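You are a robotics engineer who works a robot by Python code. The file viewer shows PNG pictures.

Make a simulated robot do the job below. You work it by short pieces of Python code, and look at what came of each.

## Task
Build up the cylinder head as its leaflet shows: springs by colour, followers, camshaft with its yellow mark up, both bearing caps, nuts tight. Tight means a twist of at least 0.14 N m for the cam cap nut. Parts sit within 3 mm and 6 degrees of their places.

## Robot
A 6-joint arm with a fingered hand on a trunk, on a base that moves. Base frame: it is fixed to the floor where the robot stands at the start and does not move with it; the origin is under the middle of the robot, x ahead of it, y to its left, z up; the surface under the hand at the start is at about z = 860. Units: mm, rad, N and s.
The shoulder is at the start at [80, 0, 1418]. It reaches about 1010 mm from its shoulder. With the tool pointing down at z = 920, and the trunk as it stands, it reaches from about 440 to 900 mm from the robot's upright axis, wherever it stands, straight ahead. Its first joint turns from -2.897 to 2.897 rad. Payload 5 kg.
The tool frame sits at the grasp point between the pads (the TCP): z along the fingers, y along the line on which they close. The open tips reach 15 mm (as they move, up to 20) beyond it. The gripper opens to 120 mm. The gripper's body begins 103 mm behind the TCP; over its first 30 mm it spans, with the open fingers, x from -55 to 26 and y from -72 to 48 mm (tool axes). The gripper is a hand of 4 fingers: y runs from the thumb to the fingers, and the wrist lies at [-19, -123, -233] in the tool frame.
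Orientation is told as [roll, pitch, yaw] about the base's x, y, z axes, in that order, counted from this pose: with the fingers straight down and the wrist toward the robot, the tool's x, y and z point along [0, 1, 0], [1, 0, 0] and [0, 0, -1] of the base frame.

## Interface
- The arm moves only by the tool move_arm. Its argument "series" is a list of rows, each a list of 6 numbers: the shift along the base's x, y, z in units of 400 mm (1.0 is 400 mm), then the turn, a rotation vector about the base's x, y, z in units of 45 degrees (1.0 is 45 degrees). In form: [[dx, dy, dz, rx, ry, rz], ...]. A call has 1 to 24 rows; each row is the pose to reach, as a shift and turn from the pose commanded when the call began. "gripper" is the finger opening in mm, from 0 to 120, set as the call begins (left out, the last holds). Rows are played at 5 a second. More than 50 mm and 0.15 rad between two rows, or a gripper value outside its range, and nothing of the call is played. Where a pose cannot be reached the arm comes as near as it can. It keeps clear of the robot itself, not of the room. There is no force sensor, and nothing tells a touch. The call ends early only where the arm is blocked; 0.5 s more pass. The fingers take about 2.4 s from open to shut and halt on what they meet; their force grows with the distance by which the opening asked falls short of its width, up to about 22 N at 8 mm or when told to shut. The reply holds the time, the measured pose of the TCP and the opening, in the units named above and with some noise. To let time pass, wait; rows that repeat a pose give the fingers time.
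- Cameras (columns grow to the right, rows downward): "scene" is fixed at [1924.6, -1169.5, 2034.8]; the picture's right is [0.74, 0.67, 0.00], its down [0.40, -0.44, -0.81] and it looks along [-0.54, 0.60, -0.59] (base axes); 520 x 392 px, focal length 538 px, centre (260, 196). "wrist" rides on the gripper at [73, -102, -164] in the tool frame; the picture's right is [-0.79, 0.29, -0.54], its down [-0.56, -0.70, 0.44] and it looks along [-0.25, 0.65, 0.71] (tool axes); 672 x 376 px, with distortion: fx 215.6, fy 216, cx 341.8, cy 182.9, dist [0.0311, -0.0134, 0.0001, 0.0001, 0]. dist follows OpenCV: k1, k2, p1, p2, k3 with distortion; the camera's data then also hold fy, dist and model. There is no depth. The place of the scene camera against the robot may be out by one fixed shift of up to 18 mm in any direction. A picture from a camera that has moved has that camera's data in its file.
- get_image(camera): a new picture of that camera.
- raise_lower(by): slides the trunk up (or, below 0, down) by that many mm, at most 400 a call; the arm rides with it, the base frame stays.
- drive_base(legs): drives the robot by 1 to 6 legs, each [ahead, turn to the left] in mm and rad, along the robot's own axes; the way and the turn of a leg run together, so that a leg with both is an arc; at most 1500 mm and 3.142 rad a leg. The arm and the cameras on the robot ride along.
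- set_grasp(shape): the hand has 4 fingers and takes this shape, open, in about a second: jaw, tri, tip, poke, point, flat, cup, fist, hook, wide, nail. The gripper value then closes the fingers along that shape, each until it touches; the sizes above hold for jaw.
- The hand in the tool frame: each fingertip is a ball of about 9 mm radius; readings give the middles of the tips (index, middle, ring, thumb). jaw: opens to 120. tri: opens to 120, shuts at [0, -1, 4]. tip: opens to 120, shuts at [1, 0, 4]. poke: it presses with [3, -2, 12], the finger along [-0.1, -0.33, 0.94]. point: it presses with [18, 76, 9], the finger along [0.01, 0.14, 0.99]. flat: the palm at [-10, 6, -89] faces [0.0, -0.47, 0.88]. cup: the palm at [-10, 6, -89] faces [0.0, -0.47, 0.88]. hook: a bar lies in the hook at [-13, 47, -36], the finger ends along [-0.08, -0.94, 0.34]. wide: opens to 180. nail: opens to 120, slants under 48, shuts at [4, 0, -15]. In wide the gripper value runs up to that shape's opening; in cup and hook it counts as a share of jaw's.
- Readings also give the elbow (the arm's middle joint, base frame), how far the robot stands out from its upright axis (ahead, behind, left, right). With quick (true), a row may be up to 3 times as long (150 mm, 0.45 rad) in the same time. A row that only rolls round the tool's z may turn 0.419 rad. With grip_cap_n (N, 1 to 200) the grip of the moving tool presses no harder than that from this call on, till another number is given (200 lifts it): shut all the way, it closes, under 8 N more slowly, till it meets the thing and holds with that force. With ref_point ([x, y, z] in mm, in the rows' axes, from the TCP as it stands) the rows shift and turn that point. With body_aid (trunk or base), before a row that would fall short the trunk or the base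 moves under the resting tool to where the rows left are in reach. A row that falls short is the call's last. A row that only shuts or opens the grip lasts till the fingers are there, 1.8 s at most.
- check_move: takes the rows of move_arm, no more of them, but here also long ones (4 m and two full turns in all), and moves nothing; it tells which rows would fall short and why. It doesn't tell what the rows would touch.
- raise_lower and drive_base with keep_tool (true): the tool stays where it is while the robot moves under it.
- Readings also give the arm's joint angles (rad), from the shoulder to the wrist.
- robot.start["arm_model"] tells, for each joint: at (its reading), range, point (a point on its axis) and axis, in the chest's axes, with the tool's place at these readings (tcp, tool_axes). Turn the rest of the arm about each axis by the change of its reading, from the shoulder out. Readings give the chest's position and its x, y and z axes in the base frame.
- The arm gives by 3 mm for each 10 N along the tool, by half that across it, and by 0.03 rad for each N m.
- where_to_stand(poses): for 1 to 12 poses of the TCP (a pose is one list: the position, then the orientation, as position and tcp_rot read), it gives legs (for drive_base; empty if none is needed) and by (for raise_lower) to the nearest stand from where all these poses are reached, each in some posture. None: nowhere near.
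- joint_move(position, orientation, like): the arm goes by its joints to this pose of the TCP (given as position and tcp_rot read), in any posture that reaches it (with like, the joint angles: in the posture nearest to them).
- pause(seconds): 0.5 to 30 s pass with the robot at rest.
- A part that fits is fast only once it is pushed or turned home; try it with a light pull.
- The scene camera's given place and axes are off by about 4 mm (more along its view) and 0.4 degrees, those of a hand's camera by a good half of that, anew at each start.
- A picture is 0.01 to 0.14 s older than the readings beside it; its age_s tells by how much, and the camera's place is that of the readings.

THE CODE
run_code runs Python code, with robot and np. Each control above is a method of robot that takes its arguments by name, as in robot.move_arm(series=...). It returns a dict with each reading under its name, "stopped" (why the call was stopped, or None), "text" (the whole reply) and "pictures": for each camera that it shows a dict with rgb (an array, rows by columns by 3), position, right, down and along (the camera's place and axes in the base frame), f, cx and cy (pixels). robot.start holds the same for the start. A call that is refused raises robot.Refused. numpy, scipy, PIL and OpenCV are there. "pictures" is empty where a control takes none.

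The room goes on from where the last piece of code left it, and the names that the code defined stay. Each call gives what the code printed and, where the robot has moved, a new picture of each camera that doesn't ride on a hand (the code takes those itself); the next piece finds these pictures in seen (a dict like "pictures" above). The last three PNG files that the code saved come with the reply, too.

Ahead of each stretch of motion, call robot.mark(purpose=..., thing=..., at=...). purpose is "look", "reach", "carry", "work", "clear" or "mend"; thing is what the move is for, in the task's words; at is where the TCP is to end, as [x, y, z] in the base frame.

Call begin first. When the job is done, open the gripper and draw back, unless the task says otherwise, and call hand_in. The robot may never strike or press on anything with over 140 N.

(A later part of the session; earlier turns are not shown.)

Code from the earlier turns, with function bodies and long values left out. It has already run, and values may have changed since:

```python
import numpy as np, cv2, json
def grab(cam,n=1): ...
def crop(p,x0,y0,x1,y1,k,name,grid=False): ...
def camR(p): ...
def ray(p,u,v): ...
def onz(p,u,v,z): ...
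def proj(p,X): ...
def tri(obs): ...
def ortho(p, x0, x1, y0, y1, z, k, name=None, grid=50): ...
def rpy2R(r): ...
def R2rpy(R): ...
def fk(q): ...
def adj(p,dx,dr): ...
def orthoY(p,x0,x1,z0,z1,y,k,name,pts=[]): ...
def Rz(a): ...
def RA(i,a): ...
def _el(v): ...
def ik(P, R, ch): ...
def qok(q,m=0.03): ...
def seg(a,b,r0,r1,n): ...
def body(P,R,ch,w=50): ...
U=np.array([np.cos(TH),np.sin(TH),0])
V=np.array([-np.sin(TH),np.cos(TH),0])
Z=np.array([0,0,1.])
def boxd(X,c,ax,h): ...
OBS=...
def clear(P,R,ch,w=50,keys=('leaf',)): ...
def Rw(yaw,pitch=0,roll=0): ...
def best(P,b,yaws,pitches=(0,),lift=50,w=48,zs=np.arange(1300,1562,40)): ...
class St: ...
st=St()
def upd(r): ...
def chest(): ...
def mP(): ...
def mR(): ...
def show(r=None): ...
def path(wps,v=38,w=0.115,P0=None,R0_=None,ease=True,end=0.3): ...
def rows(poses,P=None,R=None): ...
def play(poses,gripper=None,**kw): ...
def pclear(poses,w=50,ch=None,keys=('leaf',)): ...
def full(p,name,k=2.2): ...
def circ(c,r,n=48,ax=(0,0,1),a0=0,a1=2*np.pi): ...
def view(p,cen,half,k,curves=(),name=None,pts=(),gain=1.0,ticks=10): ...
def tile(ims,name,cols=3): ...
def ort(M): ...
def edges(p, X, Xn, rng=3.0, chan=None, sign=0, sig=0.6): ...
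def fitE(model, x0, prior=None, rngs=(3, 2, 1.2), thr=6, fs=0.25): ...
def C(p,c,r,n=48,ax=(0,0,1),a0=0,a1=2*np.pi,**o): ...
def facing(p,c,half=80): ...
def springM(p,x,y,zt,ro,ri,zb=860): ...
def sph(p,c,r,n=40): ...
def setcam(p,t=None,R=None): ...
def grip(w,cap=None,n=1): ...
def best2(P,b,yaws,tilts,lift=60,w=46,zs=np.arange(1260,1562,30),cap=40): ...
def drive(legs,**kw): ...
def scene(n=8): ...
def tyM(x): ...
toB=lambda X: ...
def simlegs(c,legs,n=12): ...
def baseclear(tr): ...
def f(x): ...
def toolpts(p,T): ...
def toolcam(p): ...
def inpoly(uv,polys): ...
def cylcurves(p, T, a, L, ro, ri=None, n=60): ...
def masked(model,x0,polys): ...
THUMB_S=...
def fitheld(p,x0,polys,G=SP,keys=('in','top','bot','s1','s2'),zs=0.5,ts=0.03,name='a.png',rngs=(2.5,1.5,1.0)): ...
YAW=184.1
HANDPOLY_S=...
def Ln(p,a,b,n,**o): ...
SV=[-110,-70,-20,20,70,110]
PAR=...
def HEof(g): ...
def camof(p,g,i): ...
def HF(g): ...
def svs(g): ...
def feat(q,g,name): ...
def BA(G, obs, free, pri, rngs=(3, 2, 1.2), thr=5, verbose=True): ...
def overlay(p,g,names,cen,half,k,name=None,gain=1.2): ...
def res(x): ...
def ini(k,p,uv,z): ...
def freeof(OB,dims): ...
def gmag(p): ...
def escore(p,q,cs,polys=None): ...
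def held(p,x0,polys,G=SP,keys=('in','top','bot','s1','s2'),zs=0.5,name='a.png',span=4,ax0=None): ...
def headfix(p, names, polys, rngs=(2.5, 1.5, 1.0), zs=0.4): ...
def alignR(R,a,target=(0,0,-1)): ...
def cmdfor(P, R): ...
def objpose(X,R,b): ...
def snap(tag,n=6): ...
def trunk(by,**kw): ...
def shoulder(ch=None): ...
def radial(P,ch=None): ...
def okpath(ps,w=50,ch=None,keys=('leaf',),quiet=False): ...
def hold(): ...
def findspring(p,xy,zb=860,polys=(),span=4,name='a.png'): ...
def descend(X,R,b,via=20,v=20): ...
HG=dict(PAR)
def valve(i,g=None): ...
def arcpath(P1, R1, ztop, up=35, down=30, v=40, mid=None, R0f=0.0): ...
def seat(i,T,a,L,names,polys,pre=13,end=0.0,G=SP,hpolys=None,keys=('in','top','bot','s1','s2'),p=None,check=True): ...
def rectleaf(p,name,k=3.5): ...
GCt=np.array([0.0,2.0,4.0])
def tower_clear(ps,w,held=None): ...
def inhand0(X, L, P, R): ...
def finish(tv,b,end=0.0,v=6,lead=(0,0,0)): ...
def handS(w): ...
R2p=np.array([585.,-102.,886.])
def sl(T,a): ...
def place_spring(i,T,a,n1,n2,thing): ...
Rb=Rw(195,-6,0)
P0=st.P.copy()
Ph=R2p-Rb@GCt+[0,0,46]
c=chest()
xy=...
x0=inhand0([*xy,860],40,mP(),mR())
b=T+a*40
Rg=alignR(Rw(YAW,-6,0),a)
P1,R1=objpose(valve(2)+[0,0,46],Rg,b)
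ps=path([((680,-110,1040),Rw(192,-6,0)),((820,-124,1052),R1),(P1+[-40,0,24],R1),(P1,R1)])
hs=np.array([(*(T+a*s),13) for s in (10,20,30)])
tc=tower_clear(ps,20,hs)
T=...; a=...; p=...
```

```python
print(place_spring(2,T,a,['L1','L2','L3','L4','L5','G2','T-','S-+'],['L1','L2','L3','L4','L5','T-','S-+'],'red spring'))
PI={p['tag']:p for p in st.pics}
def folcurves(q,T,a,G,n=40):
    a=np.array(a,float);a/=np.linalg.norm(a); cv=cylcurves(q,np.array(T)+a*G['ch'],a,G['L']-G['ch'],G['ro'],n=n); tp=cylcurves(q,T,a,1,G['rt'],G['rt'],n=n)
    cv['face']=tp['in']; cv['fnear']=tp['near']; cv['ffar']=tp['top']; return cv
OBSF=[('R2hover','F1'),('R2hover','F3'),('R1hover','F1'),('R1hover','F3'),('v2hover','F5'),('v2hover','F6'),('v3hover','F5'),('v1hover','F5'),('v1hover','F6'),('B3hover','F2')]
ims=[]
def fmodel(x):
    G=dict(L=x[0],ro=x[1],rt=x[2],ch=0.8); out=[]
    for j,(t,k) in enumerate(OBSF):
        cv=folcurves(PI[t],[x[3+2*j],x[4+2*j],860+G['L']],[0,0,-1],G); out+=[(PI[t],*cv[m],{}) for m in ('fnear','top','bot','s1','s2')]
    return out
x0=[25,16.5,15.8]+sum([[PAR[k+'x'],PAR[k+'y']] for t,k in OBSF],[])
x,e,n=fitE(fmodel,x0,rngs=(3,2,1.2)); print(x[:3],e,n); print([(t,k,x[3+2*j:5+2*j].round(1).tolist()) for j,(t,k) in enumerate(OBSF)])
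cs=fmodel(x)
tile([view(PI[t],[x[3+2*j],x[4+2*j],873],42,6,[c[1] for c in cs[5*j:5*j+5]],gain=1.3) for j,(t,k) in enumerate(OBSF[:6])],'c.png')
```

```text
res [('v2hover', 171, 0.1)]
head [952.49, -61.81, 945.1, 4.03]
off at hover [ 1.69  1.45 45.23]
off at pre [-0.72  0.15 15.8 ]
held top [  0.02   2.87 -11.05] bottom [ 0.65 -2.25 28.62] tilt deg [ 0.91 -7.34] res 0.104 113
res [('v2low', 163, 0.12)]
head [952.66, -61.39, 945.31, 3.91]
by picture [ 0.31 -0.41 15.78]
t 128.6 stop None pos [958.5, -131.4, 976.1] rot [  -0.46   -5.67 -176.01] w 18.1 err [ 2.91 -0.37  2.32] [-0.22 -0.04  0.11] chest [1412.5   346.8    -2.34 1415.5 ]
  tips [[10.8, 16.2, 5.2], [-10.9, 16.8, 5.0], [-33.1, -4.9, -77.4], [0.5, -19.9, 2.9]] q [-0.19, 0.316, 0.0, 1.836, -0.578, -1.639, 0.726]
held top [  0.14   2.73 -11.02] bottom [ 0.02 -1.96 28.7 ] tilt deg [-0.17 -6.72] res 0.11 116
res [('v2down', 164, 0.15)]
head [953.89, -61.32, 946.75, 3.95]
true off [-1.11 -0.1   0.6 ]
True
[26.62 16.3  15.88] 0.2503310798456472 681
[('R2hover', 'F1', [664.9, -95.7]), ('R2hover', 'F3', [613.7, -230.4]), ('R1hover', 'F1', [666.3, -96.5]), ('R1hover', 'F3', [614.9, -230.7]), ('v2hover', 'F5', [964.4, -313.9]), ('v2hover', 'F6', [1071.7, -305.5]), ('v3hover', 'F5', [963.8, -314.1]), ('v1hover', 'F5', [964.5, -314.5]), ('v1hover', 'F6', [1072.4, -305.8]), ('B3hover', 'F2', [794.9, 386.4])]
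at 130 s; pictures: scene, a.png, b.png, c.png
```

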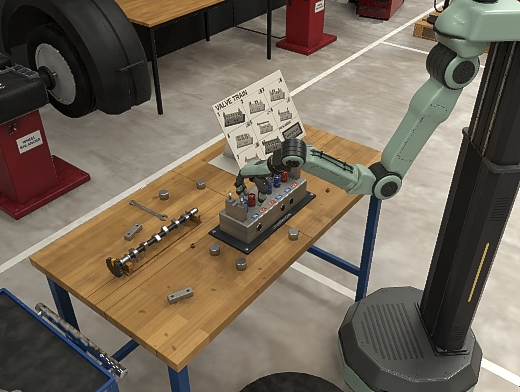

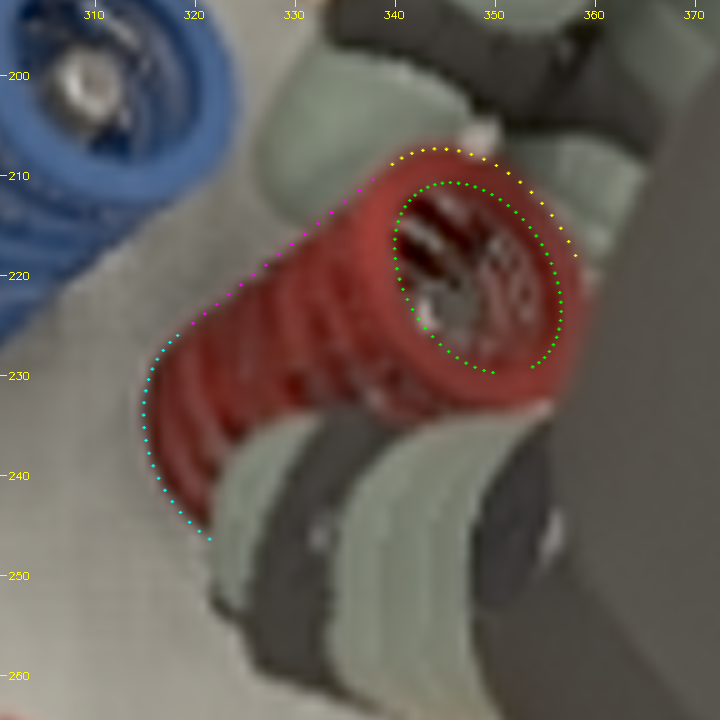

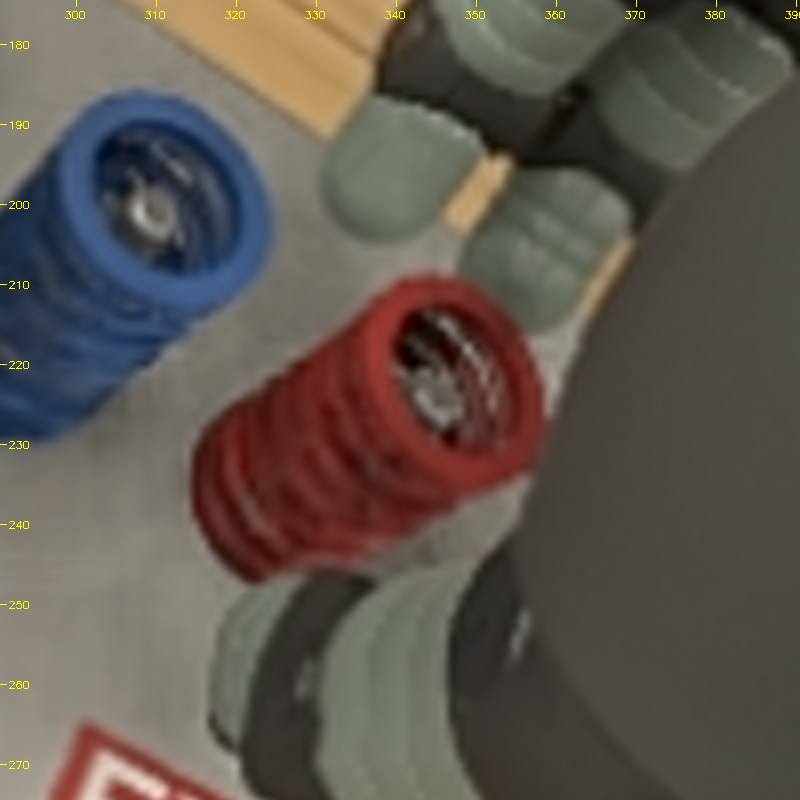

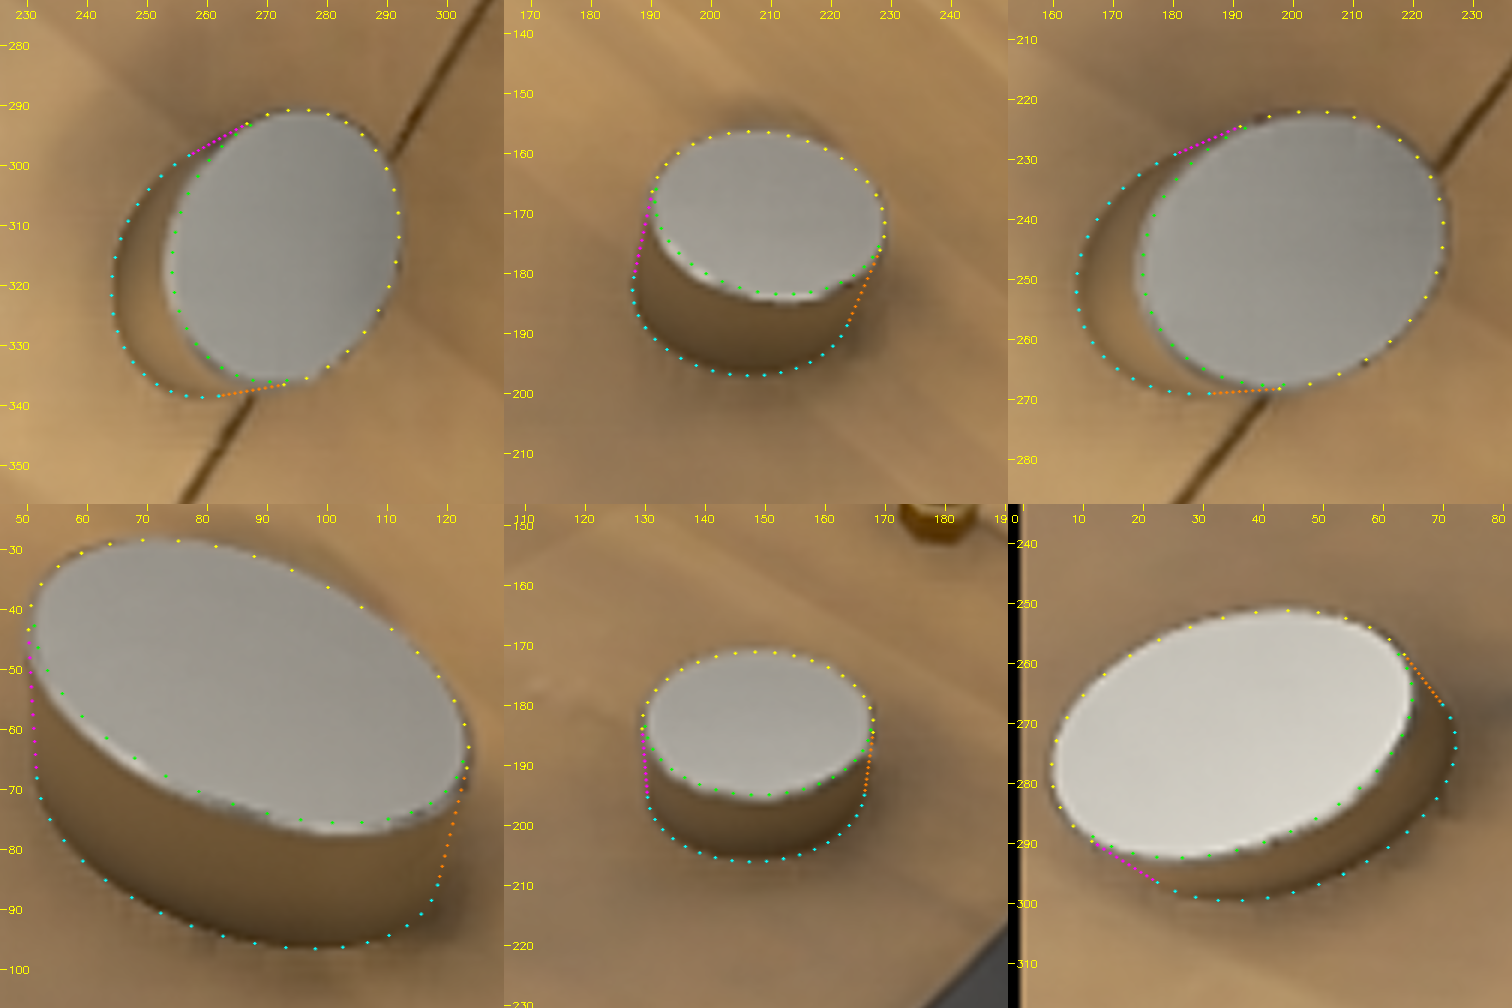

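```python
FO=dict(L=26.2,ro=16.4,rt=15.7,ch=0.8)
def springoff(p,i,g,polys):
    H=HF(g); c=H(SV[i-1],0,40); m=masked(lambda x:[(p,*cylcurves(p,c+[x[0],x[1],0],[0,0,-1],40,13,9.47)[k],{}) for k in ('in','top')],[0,0],polys)
    x,e,n=fitE(m,[0,0],rngs=(2,1.2)); return x,e,n
for t,nm,ids in (('v2hover',['L1','L2','L3','L4','L5','L6','T-','S-+'],(1,5,6)),('v2rel',['L1','L2','L3','L4','L5','T-','S-+'],(1,2)),('v3rel',['L1','L2','L3','L4','L5','G2','V2'],(1,3)),('v6low',['L2','L3','L4','L5','L6','G2','G3','V2','V3'],(4,5)),('v6rel',['L3','L4','L5','L6','G3','V3'],(4,5,6)),('v5hover',['L2','L3','L4','L5','L6','G2','G3','V2','V3'],(1,4))):
    p=PI[t]; g=headfix(p,nm,[HANDPOLY_S],zs=1.0); print(t,[(i,springoff(p,i,g,[[(357,222),(362,210),(400,190),(440,250),(375,280),(340,262)]])[0].round(1).tolist()) for i in ids])
def tower_clear(ps,w,held=None,arm=True):
    H=HF(HG); out=[]
    for P,R in ps:
        q,S=body(P,R,chest(),w)
        if S is None: out.append(-999); continue
        X=S[:,:3]; r=S[:,3]
        if held is not None: X=np.vstack([X,held[:,:3]@R.T+P]); r=np.r_[r,held[:,3]]
        c=min((boxd(X,H(sg*150,0,30),[U,V,Z],np.array([36,11,30]))-r).min() for sg in (-1,1))
        c=min(c,min((boxd(X,H(sg*150,sb*24,74),[U,V,Z],np.array([4,4,14]))-r).min() for sg in (-1,1) for sb in (-1,1)))
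        c=min(c,(boxd(X,*OBS['head'])-r).min()); out.append(round(c))
    return out
GF=np.array([0,1.2,4.0]); FOL={'F5':(964.3,-314.1),'F6':(1072,-305.6),'F1':(665.5,-95.7),'F3':(614.2,-230.5),'F2':(795.2,386),'F4':(1104,-90)}
X=np.array([*FOL['F5'],875]); Rb=Rw(205); P0=st.P.copy(); Ph=X-Rb@GF+[0,0,36]
ps=path([(P0+[0,0,45],None),(P0+[2,-22,88],Rw(186,-3)),((963,-255,1060),Rw(198)),(Ph+[0,3,70],Rb),(Ph,Rb)]); tc=tower_clear(ps+[(X-Rb@GF,Rb)],54); print(tc)
robot.mark(purpose='reach',thing='follower',at=[float(v) for v in X+[0,0,4]])
if okpath(ps,54) and min(tc)>6:
    play(ps,gripper=54); show(); p=snap('F5hover'); full(p,'b.png')
```

```text
res [('v2hover', 179, 0.11)]
head [952.43, -61.77, 944.91, 4.02]
v2hover [(1, [0.9, -0.4]), (5, [-0.4, -0.6]), (6, [0.9, -0.8])]
res [('v2rel', 164, 0.19)]
head [953.99, -61.34, 946.89, 3.97]
v2rel [(1, [0.9, -0.5]), (2, [-0.4, -0.5])]
res [('v3rel', 124, 0.18)]
head [952.12, -60.49, 946.55, 4.06]
v3rel [(1, [1.0, -0.7]), (3, [0.2, 1.4])]
res [('v6low', 153, 0.2)]
head [952.85, -61.93, 945.29, 3.95]
v6low [(4, [0.2, -1.0]), (5, [-0.4, -0.7])]
res [('v6rel', 106, 0.19)]
head [952.36, -61.22, 945.15, 4.0]
v6rel [(4, [0.3, -1.0]), (5, [-0.3, -0.6]), (6, [0.9, -0.2])]
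res [('v5hover', 152, 0.18)]
head [952.29, -61.58, 945.36, 3.99]
v5hover [(1, [1.0, -0.2]), (4, [0.2, -1.0])]
[23, 49, 49, 26, 14, 20, 42, 52, 52, 47, 35, 29, 18]
rows 12 clear 100 q4min 1.19 q6min -1.82 maxdq 0.11
t 132.9 stop None pos [966.7, -313.3, 914.9] rot [   0.     -0.06 -154.93] w 51.6 err [ 1.31  0.29 -0.1 ] [-0.02  0.05  0.07] chest [1412.4   346.5    -2.34 1415.5 ]
  tips [[12.5, 35.7, 5.3], [-10.6, 35.2, 4.8], [-33.7, -8.9, -65.6], [-0.5, -36.9, 2.7]] q [-0.272, 0.609, 0.0, 1.204, -0.384, -1.292, 0.648]
at 133 s; pictures: scene, b.png
```

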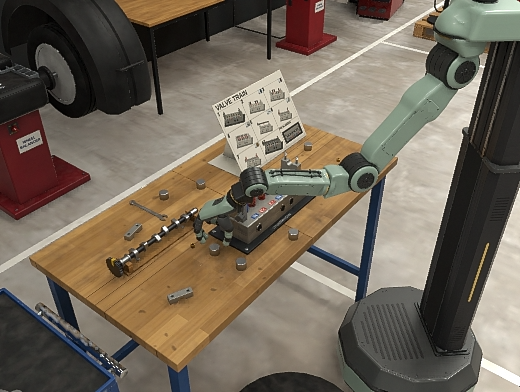

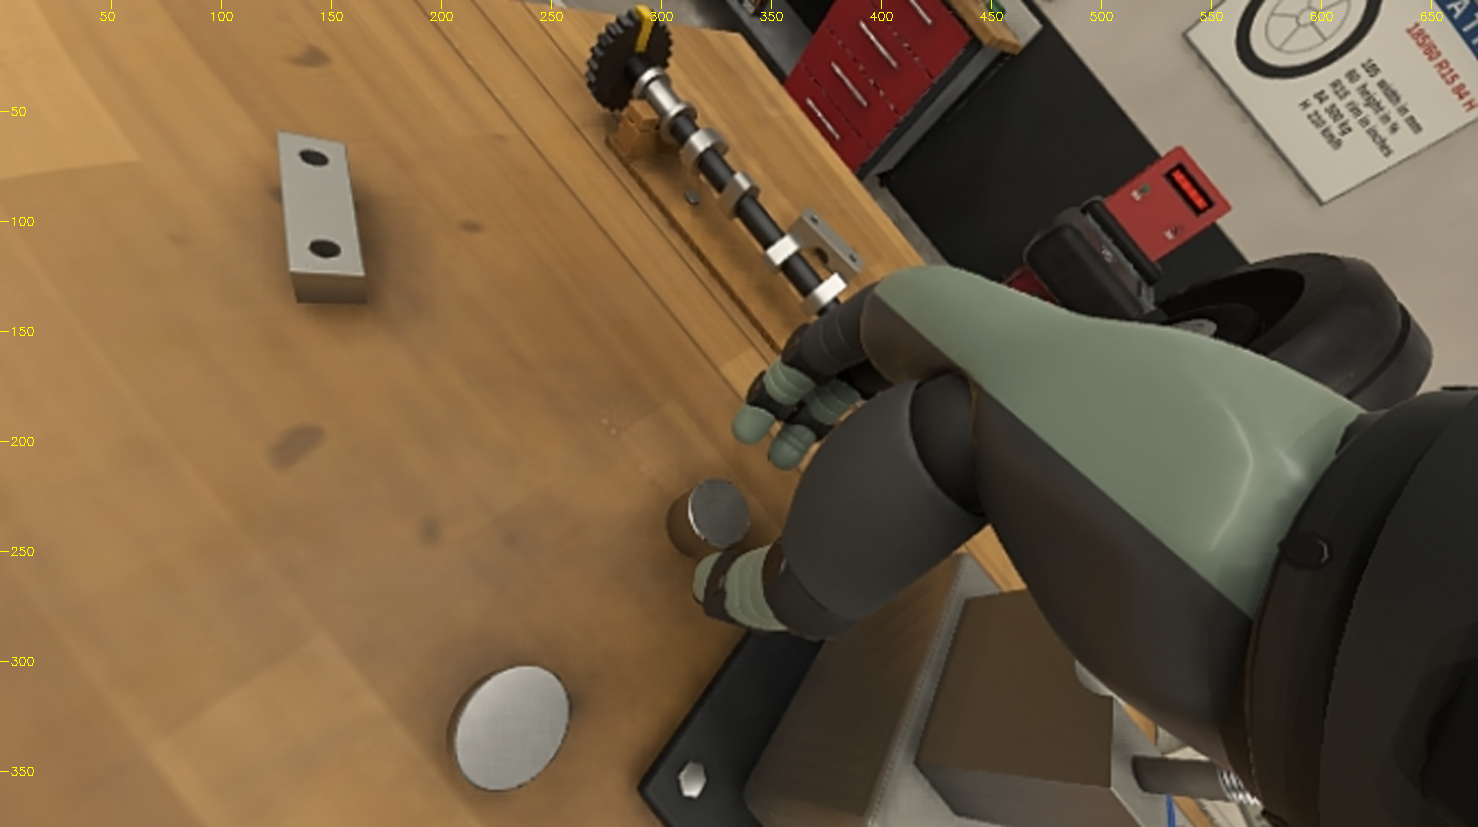

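```python
SOFF={1:(0.9,-0.45),2:(-0.4,-0.5),3:(0.2,1.0),4:(0.25,-1.0),5:(-0.4,-0.6),6:(0.9,-0.5)}
THUMB_O=[[(312,270),(314,254),(322,247.5),(332,247),(350,245),(357,225),(363,205),(400,190),(400,300),(312,300)]]
FK_=('fnear','top','bot','s1','s2')
def findfol(p,xy,zb=860,polys=THUMB_O,span=4,name='a.png'):
    best=(-1,None); cur=lambda x,y:folcurves(p,[x,y,zb+FO['L']],[0,0,-1],FO)
    for dx in np.arange(-span,span+.1,1):
        for dy in np.arange(-span,span+.1,1):
            cv=cur(xy[0]+dx,xy[1]+dy); s=escore(p,p,[cv[k] for k in FK_]).mean()
            if s>best[0]: best=(s,(xy[0]+dx,xy[1]+dy))
    m=masked(lambda x:[(p,*cur(*x)[k],{}) for k in FK_],best[1],polys)
    x,e,n=fitE(m,best[1],rngs=(1.8,1.2),thr=3); view(p,[*x,zb+13],36,8,[c[1] for c in m(x)],name,gain=1.5); print('follower',x,'shift',x-np.array(xy[:2]),round(e,2),n); return x
xy=findfol(p,FOL['F5'])
descend([*xy,875],mR(),GF,via=18); show(); p=snap('F5at'); xy=findfol(p,xy,span=2); print('in tool',mR().T@(np.r_[xy,875]-mP()))
grip(0,7); show(); p=snap('F5held'); view(p,st.P,40,12,[],'b.png',gain=1.5);
```

```text
follower [ 964.12 -315.07] shift [-0.18 -0.97] 0.22 58
t 134.0 stop None pos [965.6, -314.9, 879.4] rot [   0.     -0.17 -155.04] w 51.6 err [ 1.7  -0.05  0.3 ] [-0.07  0.16 -0.04] chest [1412.4   346.5    -2.34 1415.5 ]
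  tips [[12.5, 35.7, 5.3], [-10.6, 35.2, 4.8], [-33.7, -8.9, -65.6], [-0.5, -36.9, 2.7]] q [-0.272, 0.609, 0.0, 1.098, -0.396, -1.192, 0.689]
follower [ 964.61 -314.62] shift [0.49 0.45] 0.26 52
in tool [-0.67  0.77  4.4 ]
t 135.5 stop None pos [965.6, -314.8, 879.8] rot [   0.06   -0.17 -155.04] w 24.0 err [1.7  0.05 0.7 ] [-0.12  0.13 -0.04] chest [1412.4   346.6    -2.34 1415.5 ]
  tips [[11.3, 18.8, 5.0], [-11.2, 20.9, 4.7], [-32.7, -8.1, -68.8], [-0.1, -25.2, 4.0]] q [-0.272, 0.609, 0.0, 1.101, -0.396, -1.192, 0.689]
at 136 s; pictures: scene, a.png, b.png
```

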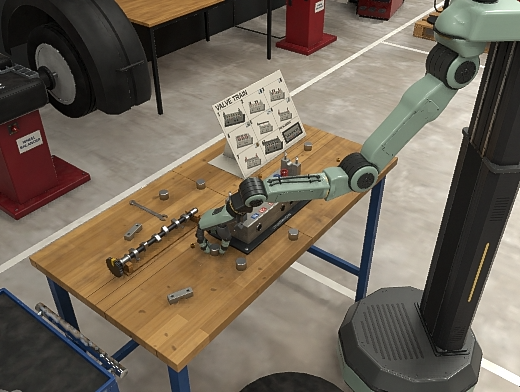

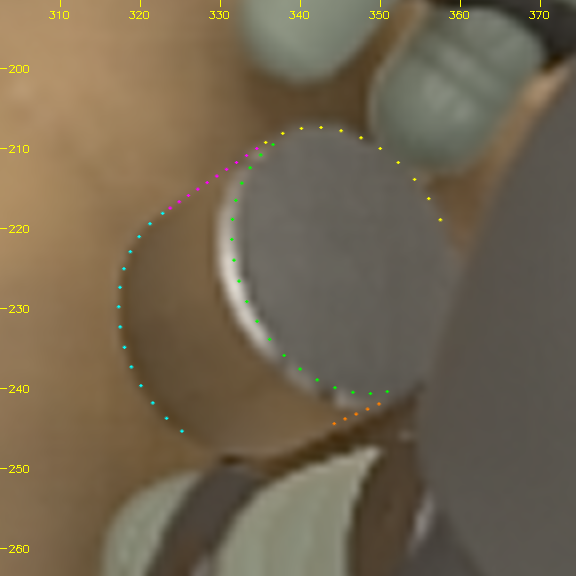

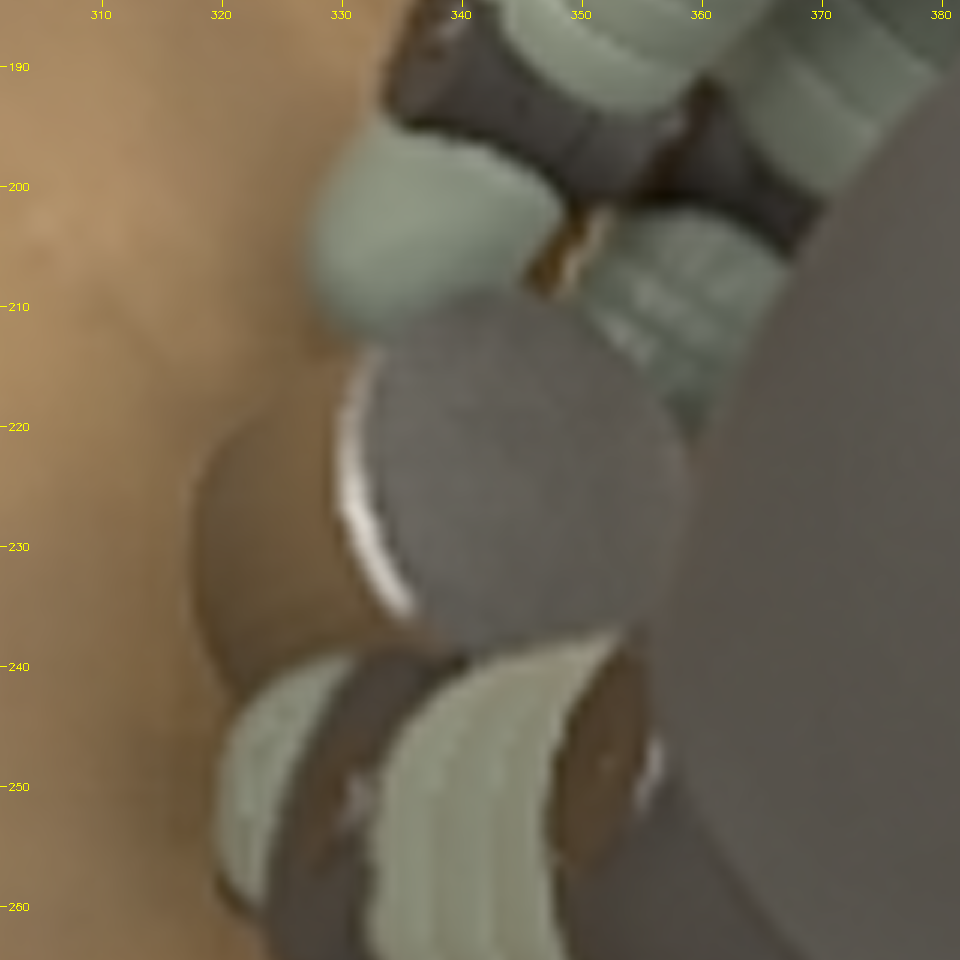

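```python
FO=dict(L=26.2,ro=16.4,rt=15.2,ch=1.2); FK_=('near','fnear','top','bot','s1','s2')
THUMB_F=[[(318,250),(321,241),(327,236.5),(335,235.5),(342,236.5),(353,234),(356,228),(357,218),(362,205),(400,190),(400,300),(318,300)]]
def heldF(p,x0,polys=THUMB_F,zs=0.4,name='a.png',span=3,ts=0.05):
    q=toolcam(p); x0=np.array(x0,float); best=(-1,None); cur=lambda x:folcurves(q,x[:3],[x[3]/40,x[4]/40,1],FO,n=60)
    cv=cur(x0); m=~inpoly(proj(q,np.concatenate([cv[k][0] for k in FK_])),polys)
    for dx in np.arange(-span,span+.1,0.5):
        for dy in np.arange(-span,span+.1,0.5):
            x=x0+[dx,dy,0,0,0]; cv=cur(x); s=np.sqrt(escore(p,q,[cv[k] for k in FK_])[m]).mean()
            if s>best[0]: best=(s,x)
    x0=best[1]
    def mod(x): cv=cur(x); return [(q,*cv[k],{}) for k in FK_]
    mm=masked(mod,x0,polys)
    x,e,n=fitE(mm,x0,prior=lambda x:np.r_[np.repeat((x[2]-x0[2])*0.1/zs,10),np.repeat((x[3:]-x0[3:])*ts,5)],rngs=(1.3,1.0,0.9),thr=3)
    a=np.array([x[3]/40,x[4]/40,1]);a/=np.linalg.norm(a)
    im=view(q,x[:3]+a*13,32,12,[c[1] for c in mm(x)],name,gain=1.5)
    print('held top',x[:3],'bottom',x[:3]+a*FO['L'],'tilt deg',np.degrees(np.arcsin(a[:2])),'res',round(e,3),n); return x[:3],a,im
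T,a,im=heldF(p,inhand0([*xy,860],FO['L'],mP(),mR()),name='c.png')
def ftarget(i,g=None): return valve(i,g)+[*SOFF[i],40]     # centre of the spring's top
def hsF(T,a): return np.array([(*(T+a*13),17)]+[(*(T+a*24+[x,y,0]),3) for x,y in ((14,0),(-14,0),(0,14),(0,-14))])
b=T+a*FO['L']; Rg=alignR(Rw(YAW),a); P1,R1=objpose(ftarget(1)+[0,0,17],Rg,b); P0=st.P.copy()
ps=path([(P0+[0,0,50],None),(P0+[0,8,140],Rw(200)),((962,-245,1072),Rw(192)),((962,-192,1068),R1),(P1+[0,-1,20],R1),(P1,R1)]); tc=tower_clear(ps,26,hsF(T,a)); print(tc)
robot.mark(purpose='carry',thing='follower',at=[float(P1[0]),float(P1[1]),983])
if okpath(ps,26) and min(tc)>5:
    play(ps); show(); p=snap('f1hover'); full(p,'b.png'); T,a,im=heldF(p,sl(T,a))
```

```text
held top [-0.72 -0.05 -6.61] bottom [-0.85  0.32 19.59] tilt deg [-0.27  0.8 ] res 0.098 89
[21, 31, 48, 53, 59, 49, 27, 16, 15, 13, 10]
rows 11 clear 118 q4min 1.13 q6min -1.87 maxdq 0.11
t 138.2 stop None pos [963.2, -172.9, 1022.6] rot [   0.34    1.09 -175.96] w 25.5 err [ 3.49 -0.61  0.61] [-0.18 -0.16 -0.1 ] chest [1412.3   346.9    -2.34 1415.5 ]
  tips [[12.1, 18.6, 5.5], [-10.6, 21.4, 4.1], [-33.5, -5.0, -78.3], [0.3, -24.8, 2.6]] q [-0.195, 0.487, 0.0, 1.765, -0.503, -1.806, 0.698]
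held top [-0.72  0.18 -6.8 ] bottom [-0.92  0.34 19.4 ] tilt deg [-0.46  0.34] res 0.091 89
at 138 s; pictures: scene, c.png, b.png, a.png
```

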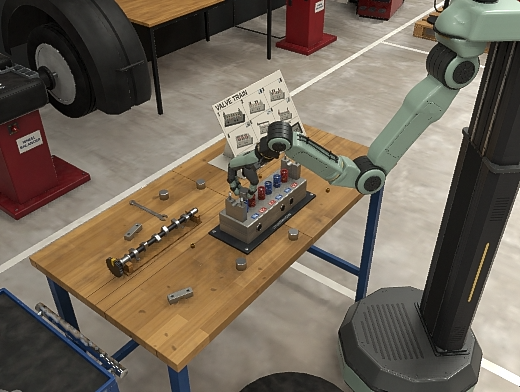

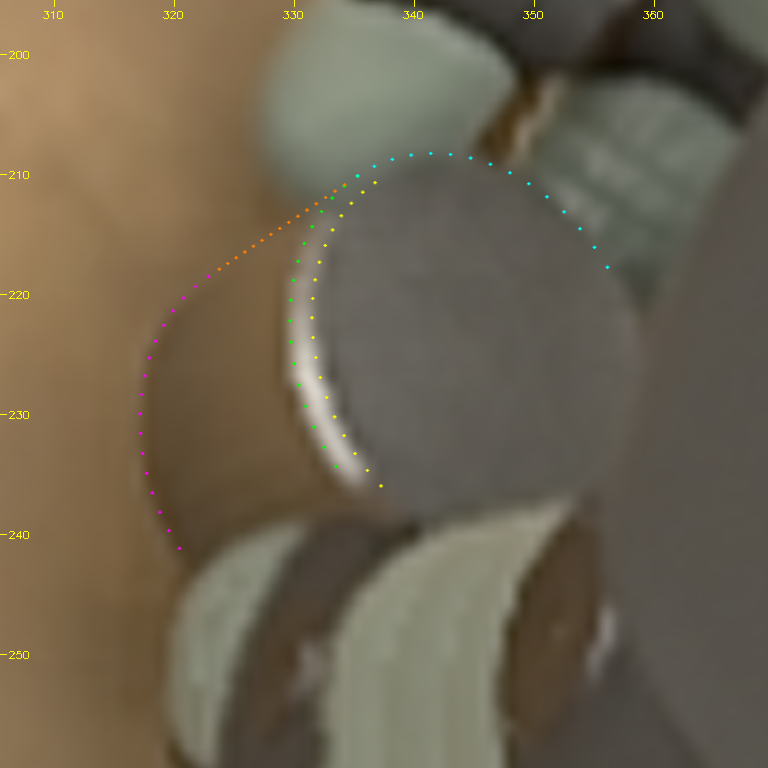

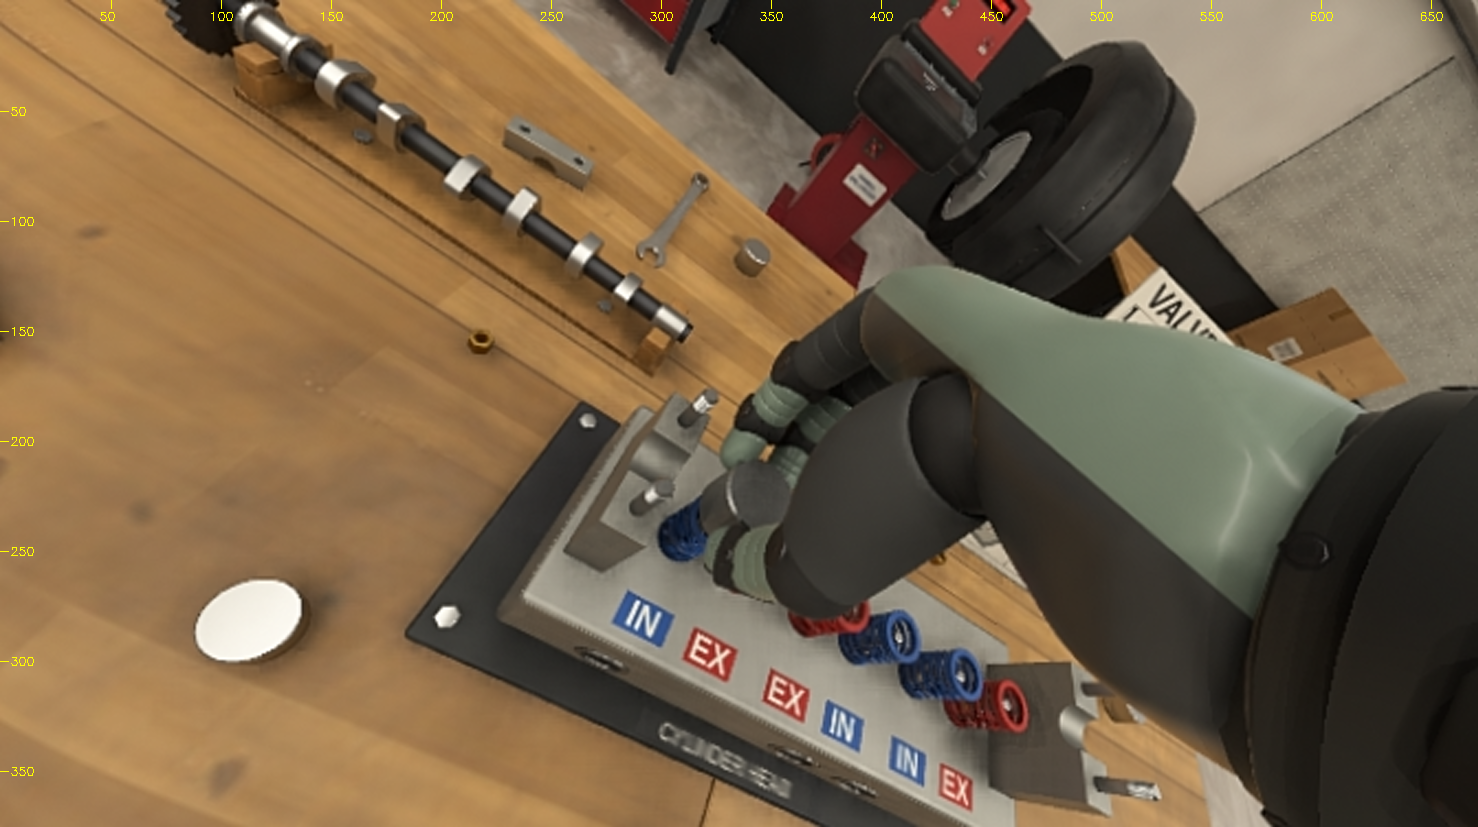

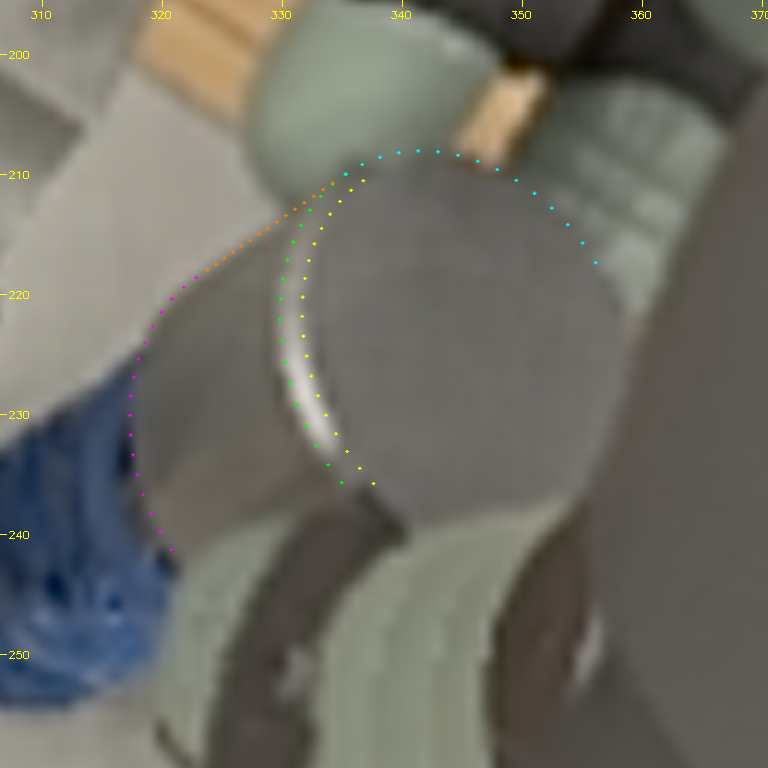

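```python
def place_fol(i,T,a,n1,n2,depth=20.5,rel=48):
    p=st.pics[-1]; g=headfix(p,n1,[HANDPOLY_F],zs=0.7); tv=ftarget(i,g); b=T+a*FO['L']; Rg=alignR(mR(),a); d=mP()+mR()@b-tv; print('off at hover',d)
    play(path([objpose(tv+[0,0,4],Rg,b)],v=7))
    p=snap(f'f{i}low'); T,a,im=heldF(p,sl(T,a),span=1,name=None); b=T+a*FO['L']
    g=headfix(p,n2,[HANDPOLY_F],zs=0.7); tv=ftarget(i,g); d=mP()+mR()@b-tv; print('by picture',d)
    if np.hypot(*d[:2])>3.5: return False
    finish(tv,b,-depth,v=7); p=snap(f'f{i}down'); T1,a1,im=heldF(p,sl(T,a),span=2,zs=1.5)
    g=headfix(p,n2,[HANDPOLY_F],zs=1.0); d=mP()+mR()@(T1+a1*FO['L'])-ftarget(i,g); print('true off',d)
    if abs(d[2]+depth)>3: return False
    robot.mark(purpose='clear',thing='follower',at=[float(v) for v in st.P+[0,0,60]])
    grip(rel); p=snap(f'f{i}rel'); g=headfix(p,n2,[HANDPOLY_F],zs=1.0)
    def mod(x): cv=folcurves(p,x[:3],[0,0,-1],FO,n=60); return [(p,*cv[k],{}) for k in ('near','fnear','top','bot','s1')]
    x0=ftarget(i,g)+[0,0,3]; mm=masked(mod,x0,THUMB_O); x,e,n=fitE(mm,x0,prior=lambda x:np.repeat((x[:2]-x0[:2])*0.15,8),rngs=(2.5,1.3,1.0),thr=3); print('rests with top at',x-valve(i,g),round(e,2))
    view(p,x,45,9,[c[1] for c in mm(x)],'b.png',gain=1.3); return True
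HANDPOLY_F=[(316,255),(314,236),(314,222),(324,210),(324,195),(331,180),(340,168),(356,150),(390,122),(420,116),(480,134),(560,150),(620,182),(680,170),(680,380),(556,380),(556,345),(500,310),(470,272),(447,240),(380,284),(364,284),(345,275),(324,266)]
print(place_fol(1,T,a,['L1','L2','L3','L4','L5','T-','S-+','S--'],['L1','L2','L3','L4','T-','S-+']))
```

```text
res [('f1hover', 187, 0.1)]
head [953.92, -62.05, 945.67, 3.86]
off at hover [ 0.95  0.16 17.52]
held top [-0.57  0.1  -7.04] bottom [-0.89  0.2  19.15] tilt deg [-0.7  0.2] res 0.099 95
res [('f1low', 144, 0.1)]
head [952.97, -61.38, 944.93, 4.04]
by picture [-0.69  0.12  3.91]
t 141.1 stop None pos [962.1, -173.6, 983.9] rot [   0.06    0.29 -175.9 ] w 25.5 err [ 2.39 -1.09 -0.17] [ 0.22 -0.08 -0.04] chest [1412.4   346.6    -2.34 1415.5 ]
  tips [[12.1, 18.6, 5.5], [-10.6, 21.4, 4.1], [-33.5, -5.0, -78.3], [0.3, -24.8, 2.6]] q [-0.199, 0.44, 0.0, 1.716, -0.504, -1.716, 0.745]
held top [ 0.01 -1.05 -8.85] bottom [-0.33 -0.93 17.34] tilt deg [-0.74  0.27] res 0.107 88
res [('f1down', 124, 0.11)]
head [953.93, -62.44, 945.05, 4.01]
true off [  0.57  -0.59 -18.49]
res [('f1rel', 122, 0.1)]
head [953.98, -62.48, 945.1, 4.02]
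rests with top at [ 2.84 -1.56 46.34] 0.17
True
at 143 s; pictures: scene, a.png, b.png
```

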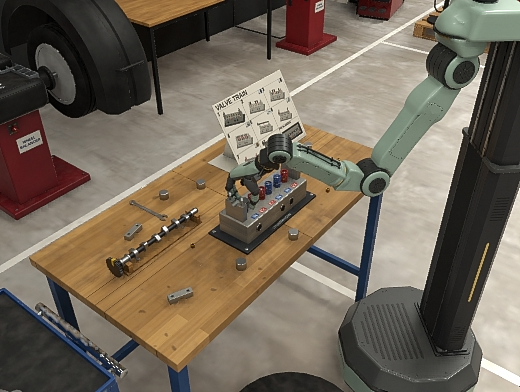

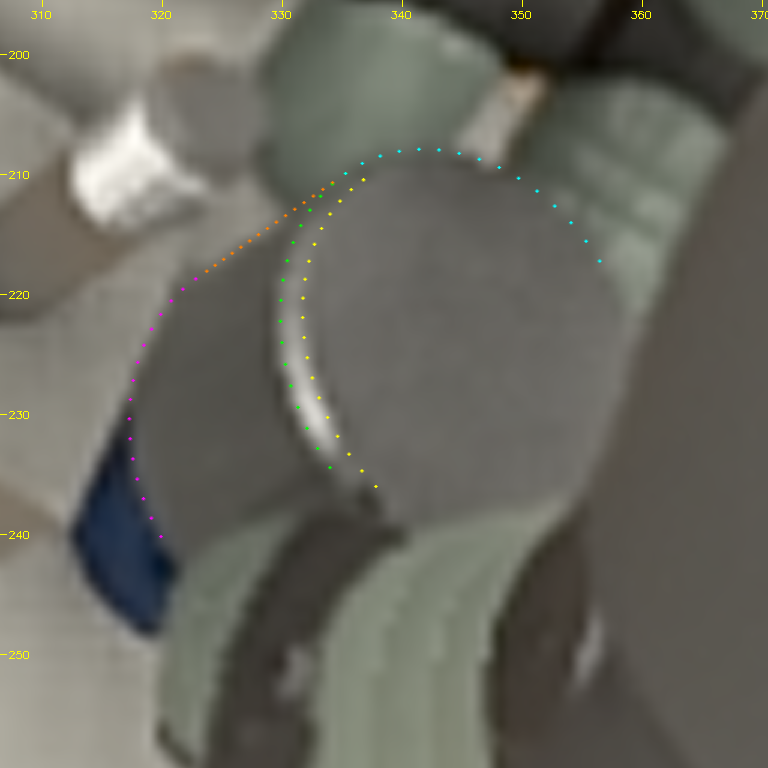

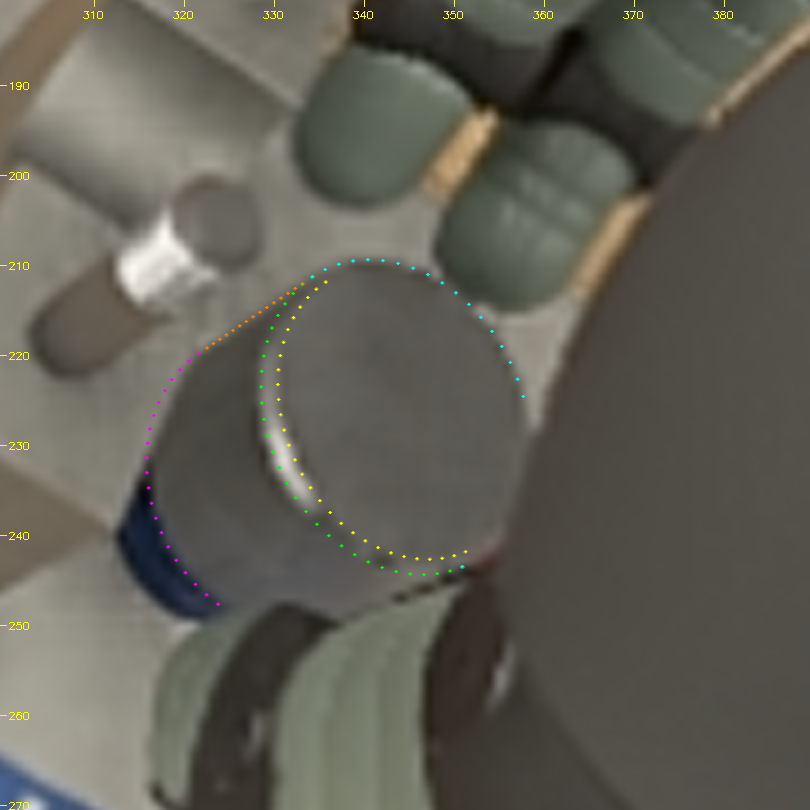

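```python
def row_clear(ps,w,held=None,top=44,skip=None):
    H=HF(HG); out=[]
    for P,R in ps:
        S=handS(w); X=S[:,:3]@R.T+P; r=S[:,3]
        if held is not None: X=np.vstack([X,held[:,:3]@R.T+P]); r=np.r_[r,held[:,3]]
        cs=[]
        for i in range(1,7):
            if i==skip: continue
            l=X-H(SV[i-1],0,0); dr=np.hypot(l[:,0],l[:,1])-17; dz=l[:,2]-top
            cs.append((np.hypot(np.maximum(dr,0),np.maximum(dz,0))+np.minimum(np.maximum(dr,dz),0)-r).min())
        out.append(round(min(cs)))
    return out
def take_fol(name,ps,prev):
    X=np.array([*FOL[name],875]); tc=tower_clear(ps,54); rc=row_clear(ps[3:],54); print(tc,rc)
    robot.mark(purpose='reach',thing='follower',at=[float(v) for v in X+[0,0,4]])
    assert okpath(ps,54) and min(tc)>4 and min(rc)>4
    play(ps,gripper=54); show()
def grasp_fol(name,cap=7):
    p=snap(name+'hover'); full(p,'b.png'); xy=findfol(p,FOL[name],span=5)
    descend([*xy,875],mR(),GF,via=18); show()
    grip(0,cap); show(); p=snap(name+'held'); return heldF(p,inhand0([*xy,860],FO['L'],mP(),mR()),name='c.png')[:2]
X=np.array([*FOL['F6'],875]); Rb=Rw(205); P0=st.P.copy(); Ph=X-Rb@GF+[0,0,36]
ps=path([(P0+[0,0,36],None),(P0+[40,2,62],Rw(186)),((1068,-215,1020),Rw(196)),(Ph+[0,6,36],Rb),(Ph,Rb)])
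take_fol('F6',ps,1); T,a=grasp_fol('F6')
```

```text
[7, 10, 16, 4, 10, 14, 34, 45, 57, 53, 51] [40, 46, 62, 81, 92, 104, 100, 98]
rows 11 clear 107 q4min 1.43 q6min -1.89 maxdq 0.11
Traceback (most recent call last):
  File "code70", line 25, in <module>
    take_fol('F6',ps,1); T,a=grasp_fol('F6')
    ~~~~~~~~^^^^^^^^^^^
  File "code70", line 17, in take_fol
    assert okpath(ps,54) and min(tc)>4 and min(rc)>4
           ^^^^^^^^^^^^^^^^^^^^^^^^^^^^^^^^^^^^^^^^^
AssertionError
at 143 s; pictures: none, as the robot has not moved
```

```python
ps=path([(P0+[0,2,38],None),(P0+[36,8,70],Rw(185)),((1078,-195,1030),Rw(193)),(Ph+[2,8,40],Rb),(Ph,Rb)])
take_fol('F6',ps,1); T,a=grasp_fol('F6')
```

```text
[7, 12, 20, 19, 18, 29, 21, 38, 48, 58, 53, 51] [49, 51, 64, 68, 85, 95, 104, 100, 98]
rows 12 clear 104 q4min 1.43 q6min -1.93 maxdq 0.12
t 145.5 stop None pos [1074.9, -306.3, 914.3] rot [   0.17    0.11 -155.04] w 53.0 err [ 1.81 -1.21 -0.7 ] [-0.11 -0.18 -0.04] chest [1412.3   346.6    -2.34 1415.5 ]
  tips [[10.9, 35.7, 5.2], [-11.2, 35.7, 5.2], [-33.3, -8.4, -65.6], [0.6, -37.0, 3.4]] q [-0.438, 0.476, 0.0, 1.435, -0.45, -1.443, 0.757]
follower [1073.24 -306.62] shift [ 1.24 -1.02] 0.2 69
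t 146.7 stop None pos [1074.4, -304.5, 878.8] rot [   0.17    0.11 -155.04] w 53.0 err [ 1.89  0.4  -0.9 ] [-0.11 -0.18 -0.04] chest [1412.4   346.8    -2.34 1415.5 ]
  tips [[10.9, 35.7, 5.2], [-11.2, 35.7, 5.2], [-33.3, -8.4, -65.6], [0.6, -37.0, 3.4]] q [-0.435, 0.456, 0.0, 1.363, -0.456, -1.36, 0.796]
t 148.6 stop None pos [1074.3, -304.9, 879.2] rot [   0.29    0.06 -155.04] w 25.8 err [ 1.79  0.   -0.5 ] [-0.24 -0.17 -0.04] chest [1412.4   346.6    -2.34 1415.5 ]
  tips [[10.6, 20.6, 5.3], [-10.8, 20.4, 5.4], [-33.1, -7.7, -70.0], [0.1, -24.3, 3.2]] q [-0.435, 0.456, 0.0, 1.365, -0.456, -1.36, 0.796]
held top [ 1.57 -0.35 -7.25] bottom [ 1.26 -0.31 18.95] tilt deg [-0.68  0.09] res 0.096 98
at 149 s; pictures: scene, b.png, a.png, c.png
```

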